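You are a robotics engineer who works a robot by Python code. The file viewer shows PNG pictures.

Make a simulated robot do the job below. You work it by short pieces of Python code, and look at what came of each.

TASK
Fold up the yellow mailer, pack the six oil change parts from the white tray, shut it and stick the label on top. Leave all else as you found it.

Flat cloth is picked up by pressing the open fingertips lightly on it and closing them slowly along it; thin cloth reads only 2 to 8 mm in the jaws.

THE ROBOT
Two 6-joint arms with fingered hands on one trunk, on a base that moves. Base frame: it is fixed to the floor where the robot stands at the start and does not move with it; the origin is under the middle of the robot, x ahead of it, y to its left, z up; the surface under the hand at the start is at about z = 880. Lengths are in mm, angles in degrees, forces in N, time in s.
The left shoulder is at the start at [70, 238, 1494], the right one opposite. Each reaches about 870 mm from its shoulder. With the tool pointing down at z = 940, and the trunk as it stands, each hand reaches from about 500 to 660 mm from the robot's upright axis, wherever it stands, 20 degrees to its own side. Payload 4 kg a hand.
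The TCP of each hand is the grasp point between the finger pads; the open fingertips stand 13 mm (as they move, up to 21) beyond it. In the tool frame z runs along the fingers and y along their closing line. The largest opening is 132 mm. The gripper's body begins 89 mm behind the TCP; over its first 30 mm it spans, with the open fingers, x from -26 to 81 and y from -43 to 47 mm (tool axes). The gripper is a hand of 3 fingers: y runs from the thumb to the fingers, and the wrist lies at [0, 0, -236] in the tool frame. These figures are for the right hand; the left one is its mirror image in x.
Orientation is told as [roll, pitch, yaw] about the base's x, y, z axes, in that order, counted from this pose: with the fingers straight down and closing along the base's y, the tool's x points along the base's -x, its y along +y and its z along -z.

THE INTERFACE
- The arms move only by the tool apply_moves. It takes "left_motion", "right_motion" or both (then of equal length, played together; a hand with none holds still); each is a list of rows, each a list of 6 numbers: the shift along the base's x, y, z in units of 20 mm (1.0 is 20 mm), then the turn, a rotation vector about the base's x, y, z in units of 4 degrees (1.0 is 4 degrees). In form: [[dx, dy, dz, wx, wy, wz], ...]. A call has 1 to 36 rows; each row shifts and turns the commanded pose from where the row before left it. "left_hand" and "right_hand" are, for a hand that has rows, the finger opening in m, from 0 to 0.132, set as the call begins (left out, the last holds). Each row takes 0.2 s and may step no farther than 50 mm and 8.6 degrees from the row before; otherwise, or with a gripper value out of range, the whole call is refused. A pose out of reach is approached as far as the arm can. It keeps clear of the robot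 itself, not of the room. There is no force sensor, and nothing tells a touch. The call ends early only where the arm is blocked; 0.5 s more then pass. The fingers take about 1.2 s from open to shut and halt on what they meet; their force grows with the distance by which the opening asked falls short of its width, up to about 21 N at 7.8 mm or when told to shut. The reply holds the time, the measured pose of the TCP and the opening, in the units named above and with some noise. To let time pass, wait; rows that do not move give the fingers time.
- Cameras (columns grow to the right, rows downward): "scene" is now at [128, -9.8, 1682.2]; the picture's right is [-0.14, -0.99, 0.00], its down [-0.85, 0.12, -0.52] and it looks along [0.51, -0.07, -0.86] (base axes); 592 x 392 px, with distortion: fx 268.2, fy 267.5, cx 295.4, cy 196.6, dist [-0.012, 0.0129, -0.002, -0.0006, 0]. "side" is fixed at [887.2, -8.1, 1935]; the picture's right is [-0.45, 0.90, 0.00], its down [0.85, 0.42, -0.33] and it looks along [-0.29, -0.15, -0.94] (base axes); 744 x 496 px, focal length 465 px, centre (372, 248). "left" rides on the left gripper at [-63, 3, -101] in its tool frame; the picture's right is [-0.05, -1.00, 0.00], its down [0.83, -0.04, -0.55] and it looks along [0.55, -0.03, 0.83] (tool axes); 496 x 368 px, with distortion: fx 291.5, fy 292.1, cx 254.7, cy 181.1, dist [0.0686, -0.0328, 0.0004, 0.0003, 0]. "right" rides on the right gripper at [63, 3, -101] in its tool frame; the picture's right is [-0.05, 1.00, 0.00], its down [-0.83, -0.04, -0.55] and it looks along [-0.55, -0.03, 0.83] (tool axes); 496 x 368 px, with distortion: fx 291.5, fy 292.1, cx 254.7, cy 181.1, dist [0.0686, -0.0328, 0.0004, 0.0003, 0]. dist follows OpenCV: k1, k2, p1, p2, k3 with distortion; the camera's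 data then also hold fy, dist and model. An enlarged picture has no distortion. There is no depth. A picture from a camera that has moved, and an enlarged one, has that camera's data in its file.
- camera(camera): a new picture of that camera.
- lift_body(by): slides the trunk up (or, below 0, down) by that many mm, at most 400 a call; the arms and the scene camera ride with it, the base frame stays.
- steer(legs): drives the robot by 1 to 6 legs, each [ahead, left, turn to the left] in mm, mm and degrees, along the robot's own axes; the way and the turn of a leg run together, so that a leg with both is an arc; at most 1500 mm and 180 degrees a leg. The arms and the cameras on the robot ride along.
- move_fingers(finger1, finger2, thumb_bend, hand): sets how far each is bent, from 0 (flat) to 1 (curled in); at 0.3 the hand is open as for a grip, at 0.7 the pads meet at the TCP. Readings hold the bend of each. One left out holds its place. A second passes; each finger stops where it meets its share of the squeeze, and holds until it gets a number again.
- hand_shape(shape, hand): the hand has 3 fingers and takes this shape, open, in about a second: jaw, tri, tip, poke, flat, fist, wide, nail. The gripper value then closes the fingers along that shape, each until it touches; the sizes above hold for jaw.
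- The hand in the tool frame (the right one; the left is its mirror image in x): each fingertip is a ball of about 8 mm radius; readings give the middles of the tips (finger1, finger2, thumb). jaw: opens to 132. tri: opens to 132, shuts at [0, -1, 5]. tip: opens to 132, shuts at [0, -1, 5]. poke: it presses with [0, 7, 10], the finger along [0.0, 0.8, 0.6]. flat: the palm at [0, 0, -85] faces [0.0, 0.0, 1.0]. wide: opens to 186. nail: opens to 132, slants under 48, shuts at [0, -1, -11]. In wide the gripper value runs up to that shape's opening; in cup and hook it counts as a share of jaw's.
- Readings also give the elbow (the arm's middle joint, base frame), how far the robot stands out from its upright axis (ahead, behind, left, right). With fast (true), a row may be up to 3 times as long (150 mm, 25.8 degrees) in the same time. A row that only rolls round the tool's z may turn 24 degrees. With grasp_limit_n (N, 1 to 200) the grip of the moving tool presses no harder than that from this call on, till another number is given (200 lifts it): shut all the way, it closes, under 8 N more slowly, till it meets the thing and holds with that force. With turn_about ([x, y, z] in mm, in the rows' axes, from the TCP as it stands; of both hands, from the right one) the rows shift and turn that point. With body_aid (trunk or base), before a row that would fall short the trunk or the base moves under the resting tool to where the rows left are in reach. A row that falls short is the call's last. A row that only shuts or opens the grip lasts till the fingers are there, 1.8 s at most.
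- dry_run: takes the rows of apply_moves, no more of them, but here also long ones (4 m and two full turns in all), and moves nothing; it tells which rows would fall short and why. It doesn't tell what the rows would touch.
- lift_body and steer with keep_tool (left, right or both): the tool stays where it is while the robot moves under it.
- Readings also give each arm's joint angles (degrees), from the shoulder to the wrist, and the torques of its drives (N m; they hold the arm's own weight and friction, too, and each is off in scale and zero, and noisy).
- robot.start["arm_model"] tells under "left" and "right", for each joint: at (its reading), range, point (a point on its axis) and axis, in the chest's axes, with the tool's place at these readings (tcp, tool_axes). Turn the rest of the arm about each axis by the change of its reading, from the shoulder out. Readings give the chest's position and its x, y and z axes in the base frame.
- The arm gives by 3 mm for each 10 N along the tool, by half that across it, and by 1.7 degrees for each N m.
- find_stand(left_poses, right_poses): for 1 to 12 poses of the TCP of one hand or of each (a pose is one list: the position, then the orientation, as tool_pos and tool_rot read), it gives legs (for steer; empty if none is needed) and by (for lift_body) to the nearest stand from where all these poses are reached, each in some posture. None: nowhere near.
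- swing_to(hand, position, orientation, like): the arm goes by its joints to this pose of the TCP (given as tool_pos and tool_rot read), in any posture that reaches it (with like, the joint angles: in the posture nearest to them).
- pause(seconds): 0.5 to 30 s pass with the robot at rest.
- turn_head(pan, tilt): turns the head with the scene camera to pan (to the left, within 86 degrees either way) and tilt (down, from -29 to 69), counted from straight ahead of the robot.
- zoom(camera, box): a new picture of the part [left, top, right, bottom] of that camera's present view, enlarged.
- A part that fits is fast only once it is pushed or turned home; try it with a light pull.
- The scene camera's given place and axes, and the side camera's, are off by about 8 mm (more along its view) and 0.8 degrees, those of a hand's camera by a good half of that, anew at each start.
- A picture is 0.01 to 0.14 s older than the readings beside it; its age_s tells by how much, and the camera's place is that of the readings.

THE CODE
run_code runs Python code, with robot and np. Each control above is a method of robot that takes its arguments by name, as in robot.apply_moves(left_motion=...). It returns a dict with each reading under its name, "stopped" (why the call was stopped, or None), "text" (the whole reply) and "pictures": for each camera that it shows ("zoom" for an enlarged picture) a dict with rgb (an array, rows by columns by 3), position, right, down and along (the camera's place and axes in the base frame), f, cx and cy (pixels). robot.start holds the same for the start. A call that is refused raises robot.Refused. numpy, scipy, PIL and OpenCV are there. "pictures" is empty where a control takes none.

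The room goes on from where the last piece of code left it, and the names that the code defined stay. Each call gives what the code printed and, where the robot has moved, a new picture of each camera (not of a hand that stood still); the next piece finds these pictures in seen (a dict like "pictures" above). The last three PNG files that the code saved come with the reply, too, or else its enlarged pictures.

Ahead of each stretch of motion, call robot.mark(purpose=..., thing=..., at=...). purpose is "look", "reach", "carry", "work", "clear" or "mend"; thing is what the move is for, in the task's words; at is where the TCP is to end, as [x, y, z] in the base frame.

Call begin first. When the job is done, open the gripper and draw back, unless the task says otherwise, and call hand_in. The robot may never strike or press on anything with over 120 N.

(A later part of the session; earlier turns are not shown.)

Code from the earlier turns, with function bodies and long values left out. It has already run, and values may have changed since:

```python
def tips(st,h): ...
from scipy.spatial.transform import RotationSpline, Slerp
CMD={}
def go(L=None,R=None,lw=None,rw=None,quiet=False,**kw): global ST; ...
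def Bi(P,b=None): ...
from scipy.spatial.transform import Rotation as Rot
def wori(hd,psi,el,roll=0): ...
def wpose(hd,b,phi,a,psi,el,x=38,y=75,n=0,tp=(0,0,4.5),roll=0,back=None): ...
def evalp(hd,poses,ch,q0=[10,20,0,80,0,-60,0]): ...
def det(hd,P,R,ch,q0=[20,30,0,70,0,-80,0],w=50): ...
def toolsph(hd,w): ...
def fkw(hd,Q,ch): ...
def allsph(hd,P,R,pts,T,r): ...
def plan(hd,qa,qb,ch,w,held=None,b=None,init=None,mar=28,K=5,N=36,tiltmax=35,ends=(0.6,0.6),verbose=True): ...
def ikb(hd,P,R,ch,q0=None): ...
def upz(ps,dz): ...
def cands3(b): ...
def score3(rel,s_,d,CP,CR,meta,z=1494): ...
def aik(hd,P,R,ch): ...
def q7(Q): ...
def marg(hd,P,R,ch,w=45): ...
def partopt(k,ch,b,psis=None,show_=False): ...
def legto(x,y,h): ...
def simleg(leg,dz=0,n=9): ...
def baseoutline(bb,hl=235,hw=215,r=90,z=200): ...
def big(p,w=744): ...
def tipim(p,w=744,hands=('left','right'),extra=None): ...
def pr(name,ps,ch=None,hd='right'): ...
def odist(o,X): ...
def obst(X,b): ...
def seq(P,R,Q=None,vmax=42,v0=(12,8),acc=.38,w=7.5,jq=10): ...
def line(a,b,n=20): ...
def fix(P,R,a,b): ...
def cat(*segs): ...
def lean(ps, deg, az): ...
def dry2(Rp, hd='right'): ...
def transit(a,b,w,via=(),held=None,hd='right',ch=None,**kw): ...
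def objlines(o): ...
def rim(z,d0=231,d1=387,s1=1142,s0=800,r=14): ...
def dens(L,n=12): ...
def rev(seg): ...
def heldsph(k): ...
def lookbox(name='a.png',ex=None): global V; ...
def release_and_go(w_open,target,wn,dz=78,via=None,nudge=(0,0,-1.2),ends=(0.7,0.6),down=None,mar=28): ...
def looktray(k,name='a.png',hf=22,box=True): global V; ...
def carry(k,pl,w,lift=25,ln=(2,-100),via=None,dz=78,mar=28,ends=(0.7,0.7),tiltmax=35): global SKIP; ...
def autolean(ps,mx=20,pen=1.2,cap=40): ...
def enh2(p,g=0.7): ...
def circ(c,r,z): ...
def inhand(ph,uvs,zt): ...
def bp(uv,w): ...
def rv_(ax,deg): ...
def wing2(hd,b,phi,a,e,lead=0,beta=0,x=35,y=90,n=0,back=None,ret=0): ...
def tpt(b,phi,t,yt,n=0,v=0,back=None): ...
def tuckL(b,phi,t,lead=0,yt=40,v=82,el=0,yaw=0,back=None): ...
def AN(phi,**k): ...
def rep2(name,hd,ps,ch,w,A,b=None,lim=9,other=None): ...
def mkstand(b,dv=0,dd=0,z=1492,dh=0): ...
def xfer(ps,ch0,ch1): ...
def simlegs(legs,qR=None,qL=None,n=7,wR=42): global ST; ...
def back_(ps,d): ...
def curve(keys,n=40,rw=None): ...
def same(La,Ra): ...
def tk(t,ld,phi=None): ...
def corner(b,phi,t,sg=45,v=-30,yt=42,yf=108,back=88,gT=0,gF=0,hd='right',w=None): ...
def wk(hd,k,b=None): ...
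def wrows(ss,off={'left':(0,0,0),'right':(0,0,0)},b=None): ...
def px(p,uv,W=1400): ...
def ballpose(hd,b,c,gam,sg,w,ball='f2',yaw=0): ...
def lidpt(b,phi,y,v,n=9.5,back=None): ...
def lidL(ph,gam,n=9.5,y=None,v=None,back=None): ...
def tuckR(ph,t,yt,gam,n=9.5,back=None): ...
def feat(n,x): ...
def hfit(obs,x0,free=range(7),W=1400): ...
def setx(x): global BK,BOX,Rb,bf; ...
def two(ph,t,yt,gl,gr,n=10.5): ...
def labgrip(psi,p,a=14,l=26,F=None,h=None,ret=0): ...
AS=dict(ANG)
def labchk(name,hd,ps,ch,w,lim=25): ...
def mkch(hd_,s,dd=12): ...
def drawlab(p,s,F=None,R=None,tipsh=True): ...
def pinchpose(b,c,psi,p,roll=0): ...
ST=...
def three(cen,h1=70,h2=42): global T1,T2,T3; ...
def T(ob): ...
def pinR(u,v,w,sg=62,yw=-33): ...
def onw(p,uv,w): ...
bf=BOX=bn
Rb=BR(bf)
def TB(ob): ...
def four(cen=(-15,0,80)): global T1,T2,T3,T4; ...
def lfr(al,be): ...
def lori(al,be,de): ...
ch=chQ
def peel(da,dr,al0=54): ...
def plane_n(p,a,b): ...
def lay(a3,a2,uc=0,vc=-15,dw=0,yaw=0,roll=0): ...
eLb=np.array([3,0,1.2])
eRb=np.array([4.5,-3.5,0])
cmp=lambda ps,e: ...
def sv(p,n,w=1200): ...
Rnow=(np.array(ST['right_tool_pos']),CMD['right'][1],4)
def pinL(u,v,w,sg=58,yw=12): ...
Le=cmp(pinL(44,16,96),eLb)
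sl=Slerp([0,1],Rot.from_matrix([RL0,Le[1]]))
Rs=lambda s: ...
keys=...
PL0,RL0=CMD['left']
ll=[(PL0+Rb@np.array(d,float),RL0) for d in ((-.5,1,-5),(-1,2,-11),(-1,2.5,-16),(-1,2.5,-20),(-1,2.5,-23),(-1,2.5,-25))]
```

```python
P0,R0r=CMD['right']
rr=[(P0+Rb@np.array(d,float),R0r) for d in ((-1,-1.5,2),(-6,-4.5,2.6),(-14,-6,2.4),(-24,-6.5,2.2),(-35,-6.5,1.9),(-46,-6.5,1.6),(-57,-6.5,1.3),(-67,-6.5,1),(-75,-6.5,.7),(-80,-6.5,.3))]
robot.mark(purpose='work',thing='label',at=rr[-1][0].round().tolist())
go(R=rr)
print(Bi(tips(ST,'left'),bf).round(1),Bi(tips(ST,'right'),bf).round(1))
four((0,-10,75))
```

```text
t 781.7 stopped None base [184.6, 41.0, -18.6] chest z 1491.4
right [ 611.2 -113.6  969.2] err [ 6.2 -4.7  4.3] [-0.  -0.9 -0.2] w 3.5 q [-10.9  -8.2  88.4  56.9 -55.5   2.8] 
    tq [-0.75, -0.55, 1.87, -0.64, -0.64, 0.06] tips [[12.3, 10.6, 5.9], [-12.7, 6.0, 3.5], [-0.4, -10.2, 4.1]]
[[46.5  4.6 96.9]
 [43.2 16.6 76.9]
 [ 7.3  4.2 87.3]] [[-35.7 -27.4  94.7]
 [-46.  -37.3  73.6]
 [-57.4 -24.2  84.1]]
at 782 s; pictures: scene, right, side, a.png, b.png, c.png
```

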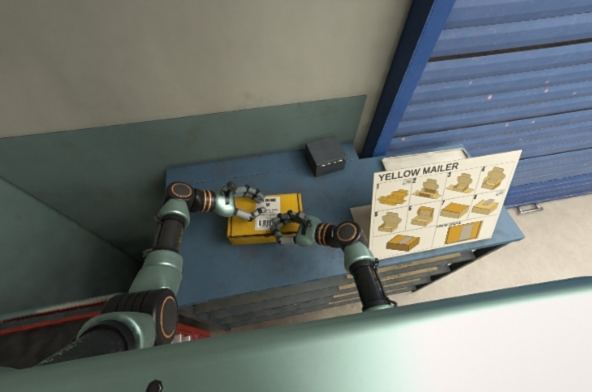

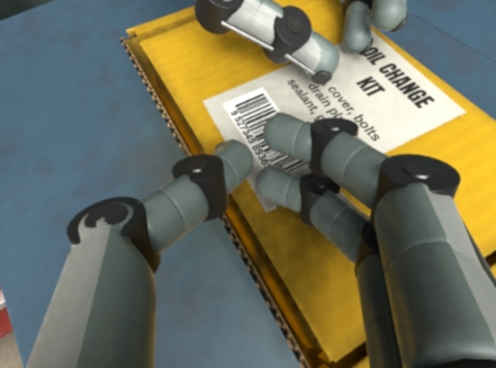

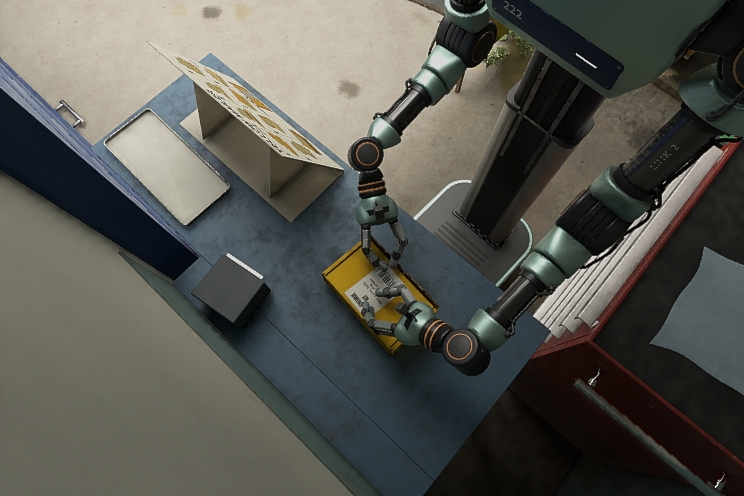

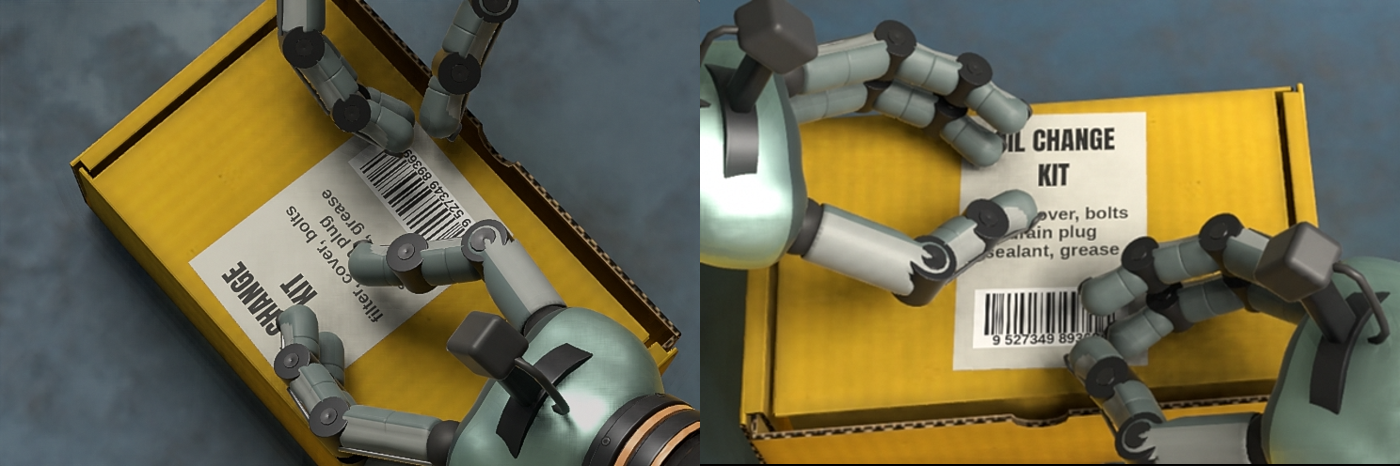

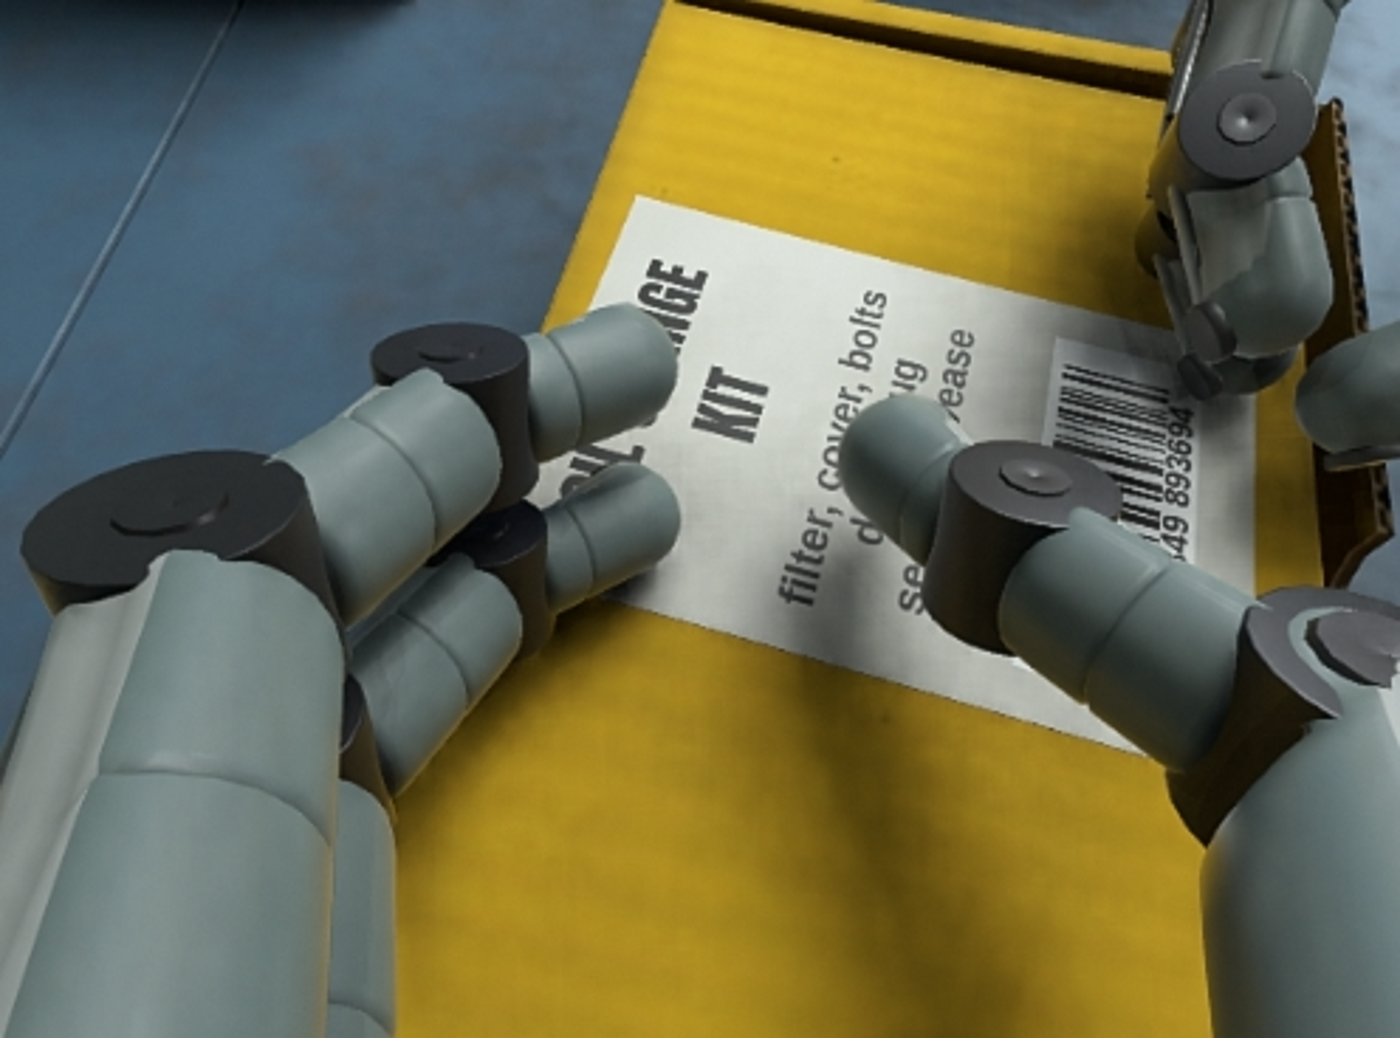

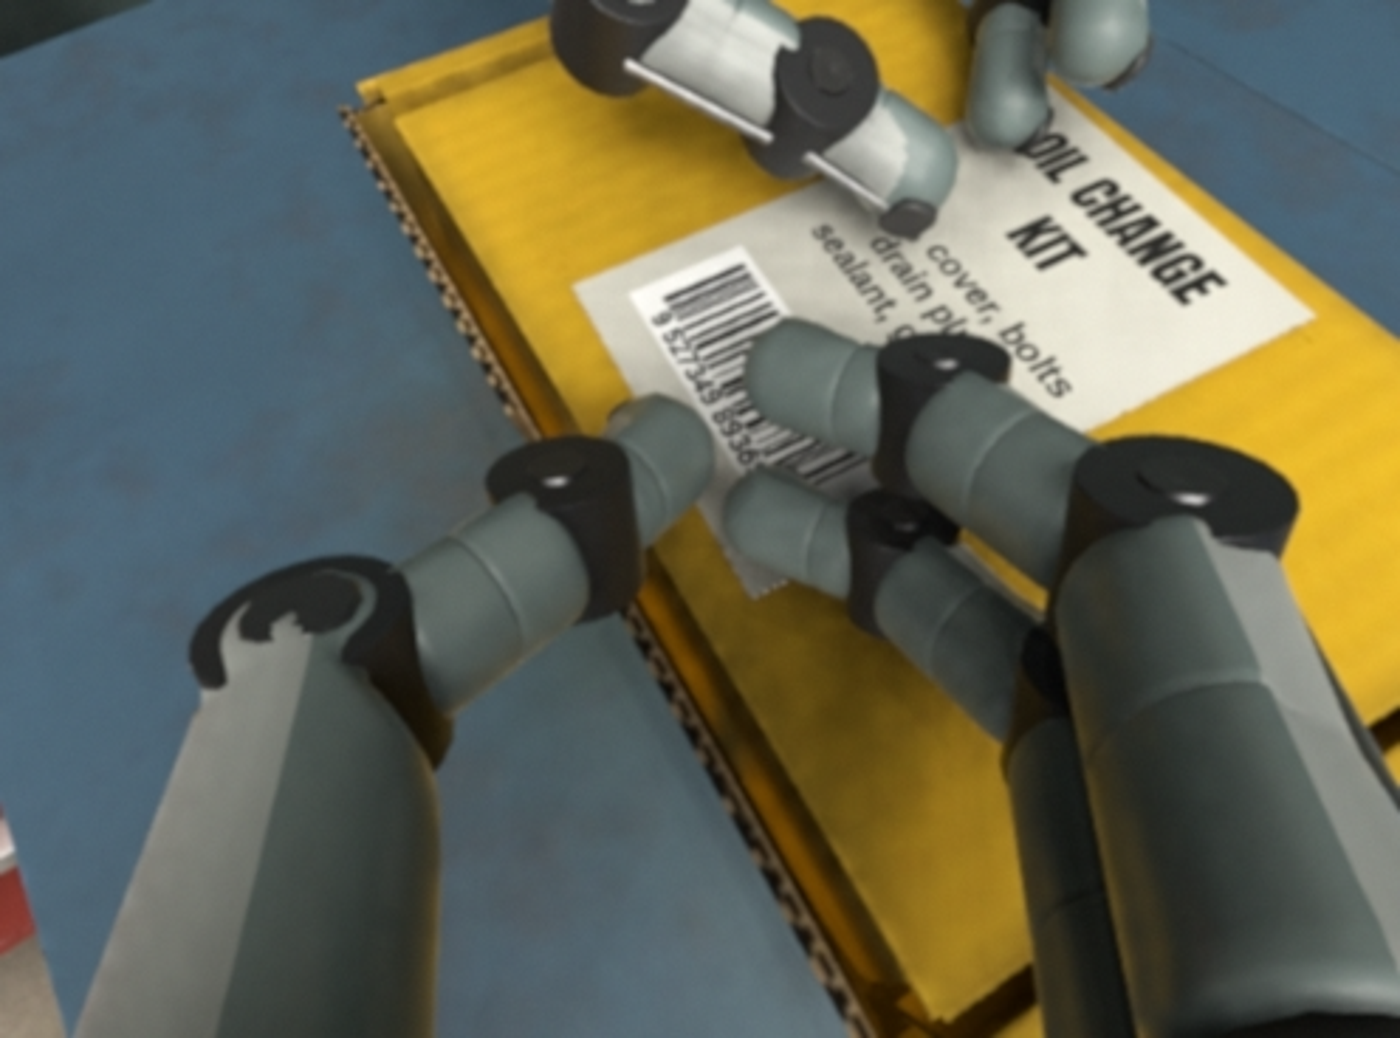

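```python
P0,R0r=CMD['right'];Re=cmp(pinR(-14,-76,68.5,62,-39),eRb)
keys=[(P0,R0r),(P0+np.array([0,0,10]),R0r),cmp(pinR(-38,-46,88,62,-31),eRb),cmp(pinR(-22,-68,88,62,-37),eRb),cmp(pinR(-14.5,-75.5,79,62,-39),eRb)]
rr=seq(*curve(keys),vmax=16,v0=(7,6))+[cmp(pinR(-14,-76,w,62,-39),eRb) for w in (74.5,71,68.5)]
rep2('hold','right',pinR(-14,-76,75,62,-39),ch,4,AS,b=bf,lim=8,other=(*pinL(-42,-9,75),22))
robot.mark(purpose='work',thing='yellow mailer',at=Re[0].round().tolist())
go(R=rr)
print(len(rr),Bi(tips(ST,'left'),bf).round(1),Bi(tips(ST,'right'),bf).round(1))
four((0,-10,75))
```

```text
hold r [-12, -7, 90, 56, -47, 10] reach146 lid:f2tip:-0 wingR:f2:7 sR:f2:6 iR:f2:6 OTHER:th:24
t 784.0 stopped None base [184.7, 41.0, -18.6] chest z 1492.9
right [ 624.2 -159.2  970.9] err [ 4.5 -4.1  6.8] [-0.1 -1.  -0.3] w 4.4 q [-11.7  -6.   89.2  58.  -46.    8.7] 
    tq [-1.2, -0.03, 0.88, -0.8, -0.48, 0.1] tips [[12.3, 10.6, 5.9], [-12.5, 8.7, 4.2], [-0.4, -10.2, 4.1]]
9 [[44.8  5.2 97.2]
 [42.4 17.3 76.9]
 [ 5.6  4.9 87.6]] [[ -5.6 -67.5  96.5]
 [-15.1 -76.3  75.2]
 [-26.3 -60.1  85.8]]
at 784 s; pictures: scene, right, side, a.png, b.png, c.png
```

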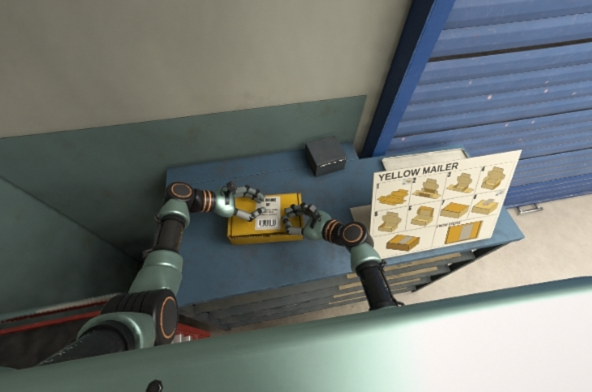

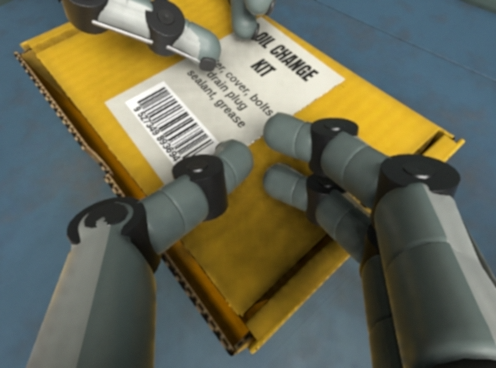

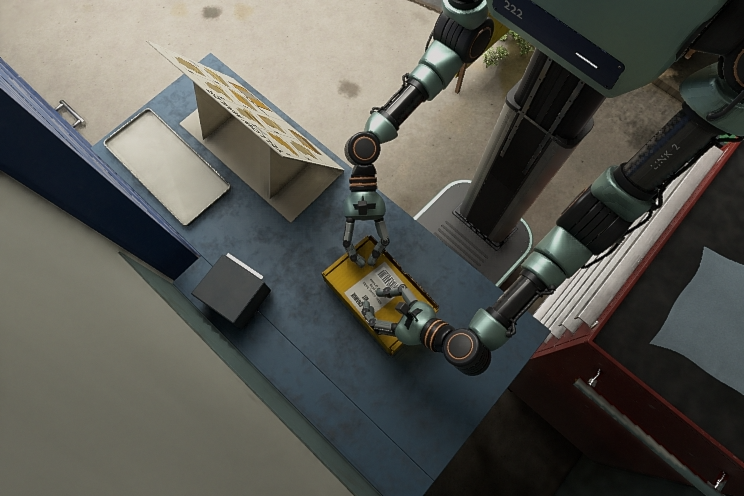

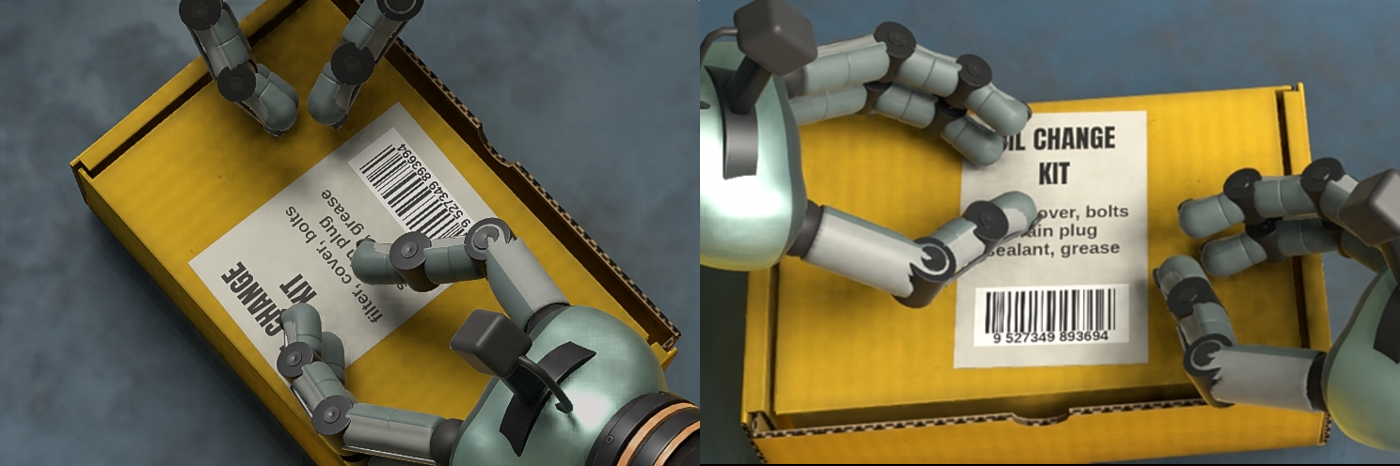

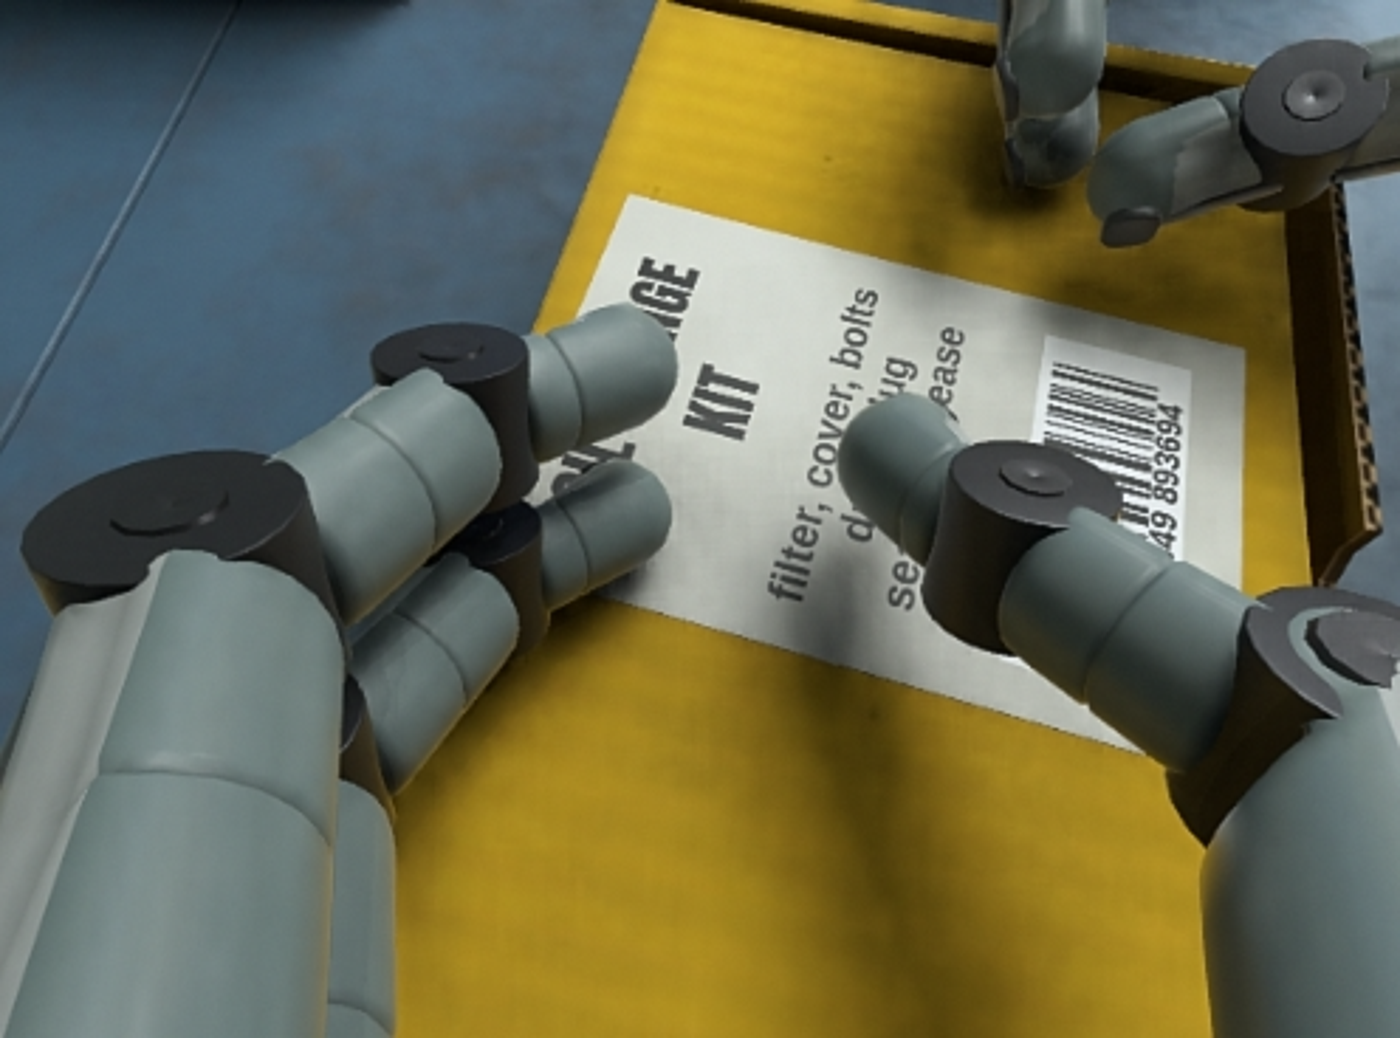

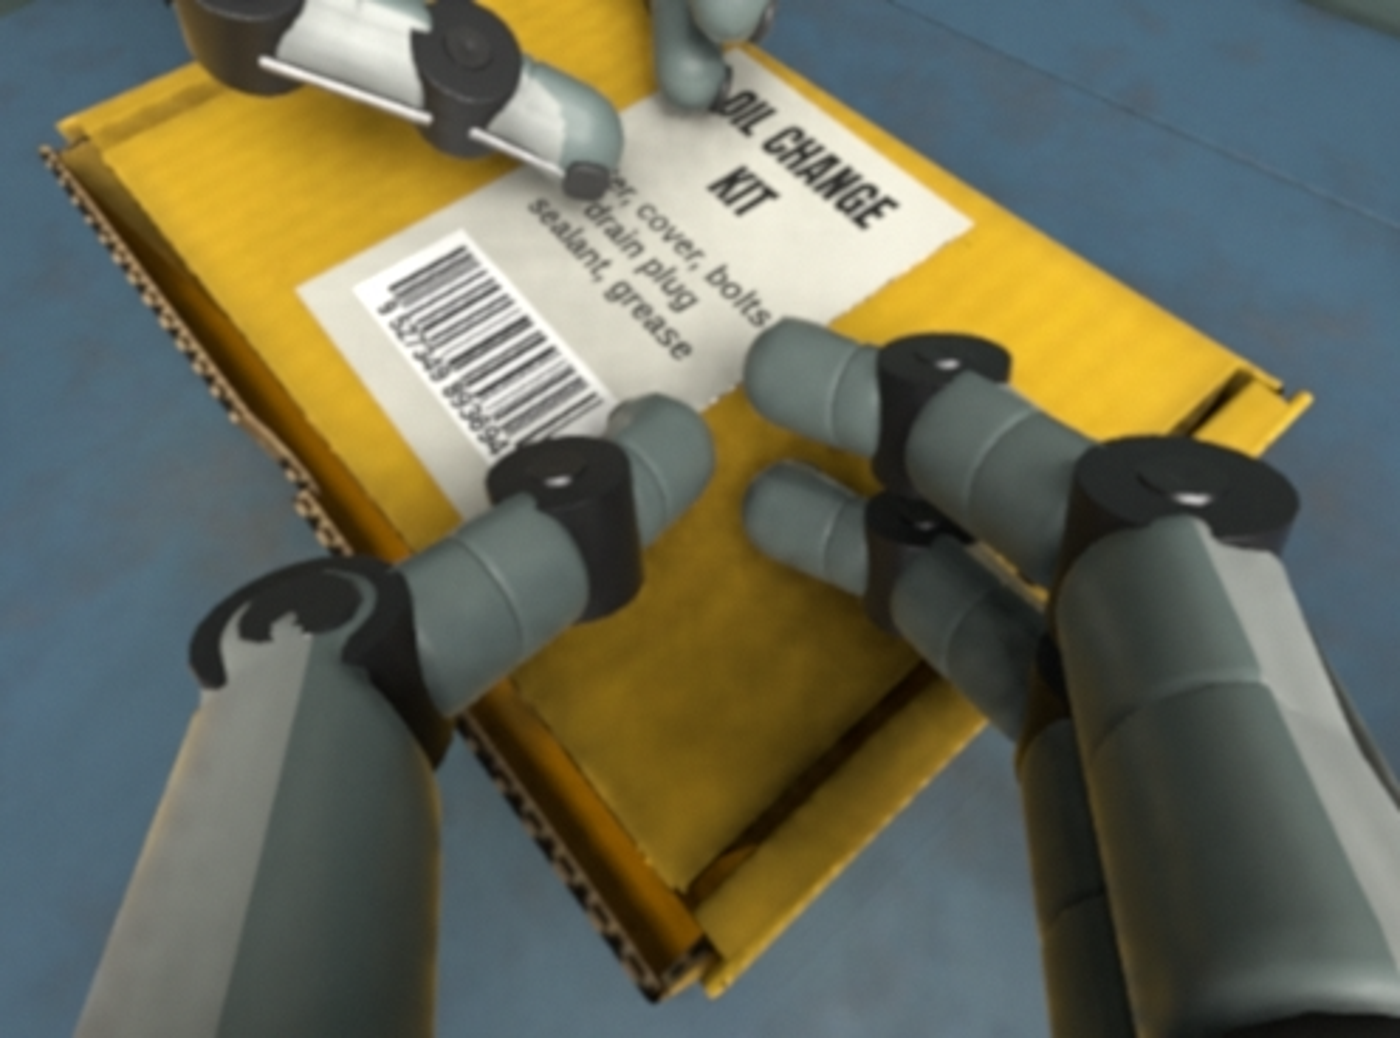

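```python
PL0,RL0=CMD['left'];P0,R0r=CMD['right']
path=[(41,17),(34,16),(24,15),(12,14.5),(0,14),(-12,14),(-24,14),(-34,13.5),(-41,10),(-43,2),(-41,-6),(-34,-10),(-24,-11),(-12,-11),(0,-11),(12,-11),(24,-11),(35,-11),(43,-11),(47,-11)]
ll=[(PL0+Rb@np.array([u-43.5,v-17.3,2.2+0.023*(u-43)]),RL0) for u,v in path]
rr=[(P0+np.array([0,0,-1.5]),R0r)]*len(ll)
robot.mark(purpose='work',thing='label',at=ll[-1][0].round().tolist())
go(L=ll,R=rr)
print(Bi(tips(ST,'left'),bf).round(1),Bi(tips(ST,'right'),bf).round(1))
four((0,-10,75))
```

```text
t 788.5 stopped None base [184.7, 41.0, -18.6] chest z 1492.5
left [ 687.9 -130.1  972.7] err [ 1.  -1.3  5.1] [-0.5  0.  -0.2] w 22.5 q [ 19.7  -4.1  55.9  56.8 -74.   -7.1] 
    tq [9.06, 1.52, 3.8, -1.06, 1.03, 0.06] tips [[-11.9, 18.6, 5.5], [11.9, 18.9, 5.4], [0.0, -19.9, 4.0]]
right [ 623.  -158.5  970.9] err [ 3.3 -3.4  8.3] [-0.  -1.  -0.2] w 3.9 q [-11.7  -6.1  89.2  58.1 -46.    8.6] 
    tq [-0.82, 1.26, -0.59, -1.4, 0.34, 0.12] tips [[12.3, 10.6, 5.9], [-12.5, 9.4, 5.0], [-0.4, -10.2, 4.1]]
[[ 47.5 -24.9  97.2]
 [ 45.3 -12.5  76.9]
 [  8.3 -25.4  87.8]] [[ -7.  -67.3  96.5]
 [-15.4 -76.   74.8]
 [-27.7 -59.9  85.8]]
at 788 s; pictures: scene, left, side, a.png, b.png, c.png
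```

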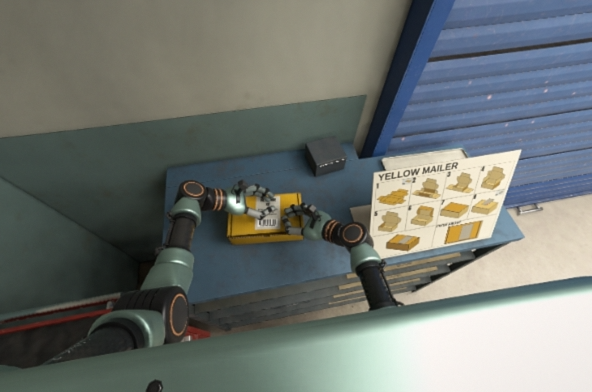

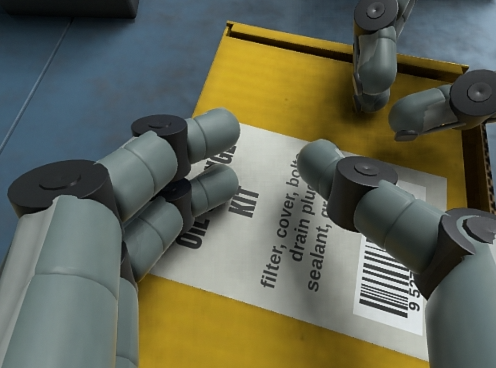

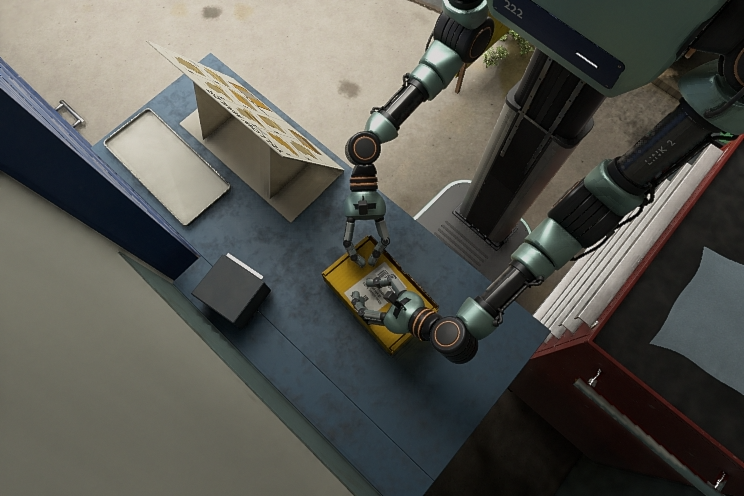

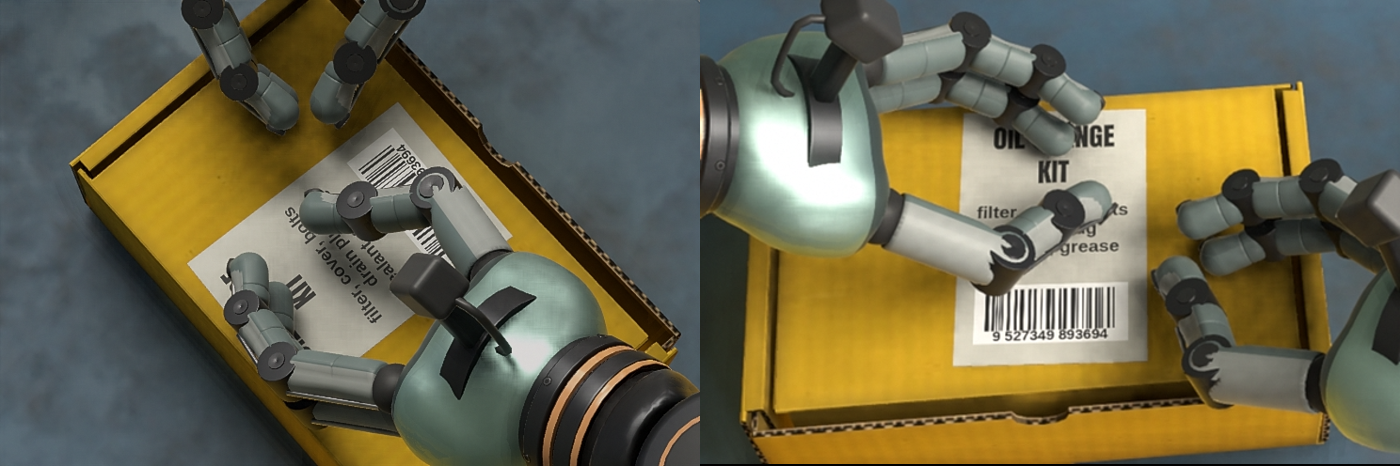

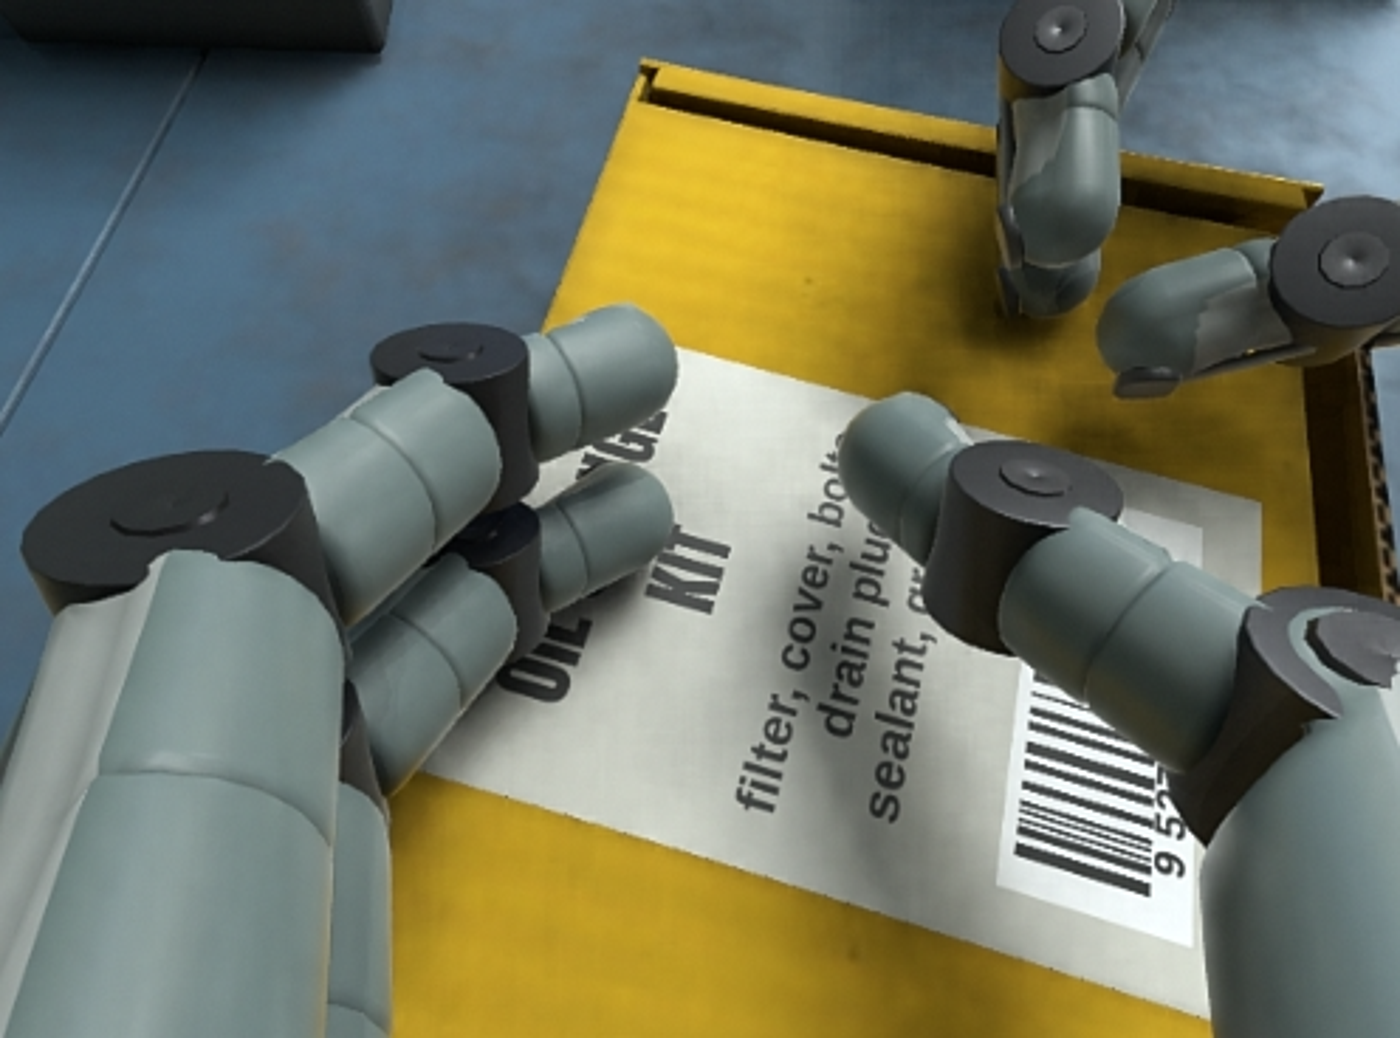

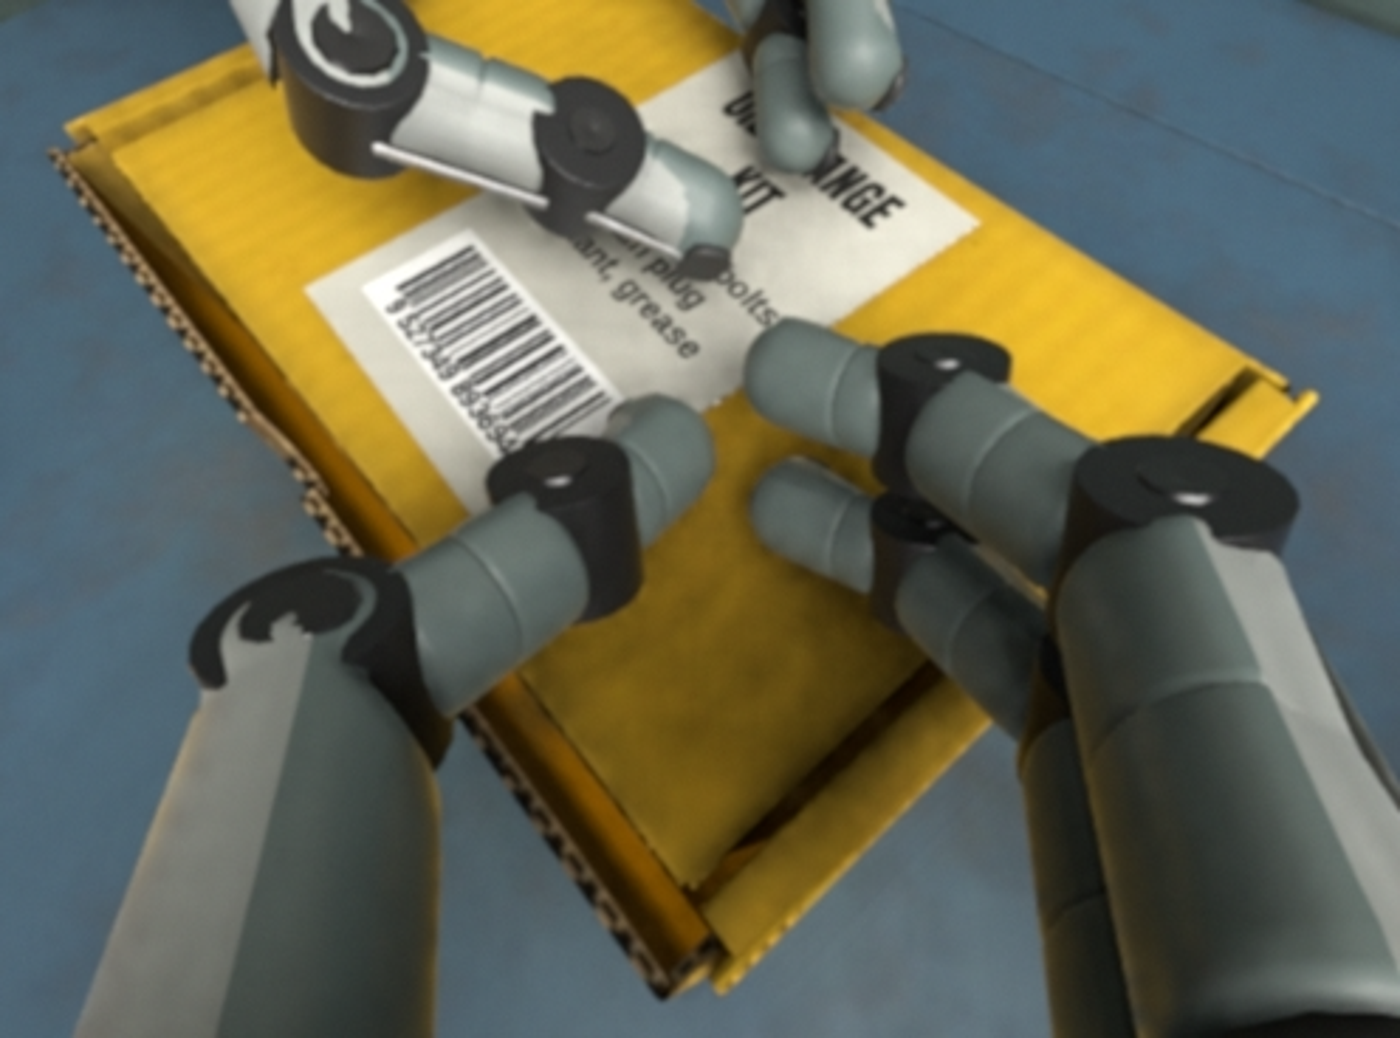

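```python
PL0,RL0=CMD['left'];P0,R0r=CMD['right']
dl=[(0,0,6),(0,0,13),(-3,5,24),(-8,14,38),(-14,26,52),(-20,38,64),(-25,48,73)]
dr=[(0,0,0),(0,0,0),(0,0,4),(0,0,10),(-1,-1,20),(-4,-2,33),(-7,-3,45)]
ll=[(PL0+Rb@np.array(d,float),RL0) for d in dl];rr=[(P0+Rb@np.array(d,float),R0r) for d in dr]
Lf=(PL0+Rb@np.array([-85,135,150.]),RL0);Rf=(P0+Rb@np.array([-45,-8,160.]),R0r)
for s in (0,.25,.5,.75,1):
    a=(ll[-1][0]*(1-s)+Lf[0]*s,RL0);b=(rr[-1][0]*(1-s)+Rf[0]*s+eRb,R0r);w=22+(100-22)*min(1,s*2)
    rep2('L%.2f'%s,'left',a,ch,w,AS,b=bf,lim=25,other=(*b,w));rep2('R%.2f'%s,'right',b,ch,w,AS,b=bf,lim=25)
robot.mark(purpose='clear',thing='label',at=ll[-1][0].round().tolist())
go(L=ll,R=rr)
four((0,-10,75))
```

```text
L0.00 l [11, 2, 80, 60, -84, 5] reach114 
R0.00 r [-15, -7, 99, 51, -51, 17] reach181 
L0.25 l [9, 6, 87, 63, -86, 9] reach135 
R0.25 r [-17, -8, 106, 48, -54, 21] reach210 
L0.50 l [7, 10, 92, 67, -87, 12] reach155 
R0.50 r [-19, -9, 113, 45, -58, 24] reach238 
L0.75 l [4, 15, 97, 73, -88, 15] reach174 
R0.75 r [-21, -11, 120, 42, -62, 27] reach267 
L1.00 l [2, 22, 102, 78, -86, 18] reach191 
R1.00 r [-22, -13, 126, 39, -67, 30] reach295 
t 791.1 stopped None base [184.7, 41.0, -18.6] chest z 1493.0
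left [ 683.4  -74.7 1042.5] err [1.3 0.2 1.9] [-0.1  0.4 -0.1] w 22.8 q [ 11.3   1.8  80.8  59.5 -84.7   6.2] 
    tq [9.26, 0.5, 6.54, 0.77, 0.1, -0.04] tips [[-11.9, 18.6, 5.5], [11.9, 18.9, 5.4], [0.0, -19.9, 4.0]]
right [ 617.2 -160.3 1007. ] err [ 5.1 -5.1 -0.6] [-0.  -0.1 -0.2] w 3.9 q [-15.   -6.5  99.7  51.8 -50.9  16.9] 
    tq [5.66, -2.18, 6.97, 0.61, 0.24, -0.03] tips [[12.3, 10.6, 5.9], [-12.5, 9.4, 5.0], [-0.4, -10.2, 4.1]]
at 791 s; pictures: scene, right, left, side, a.png, b.png, c.png
```

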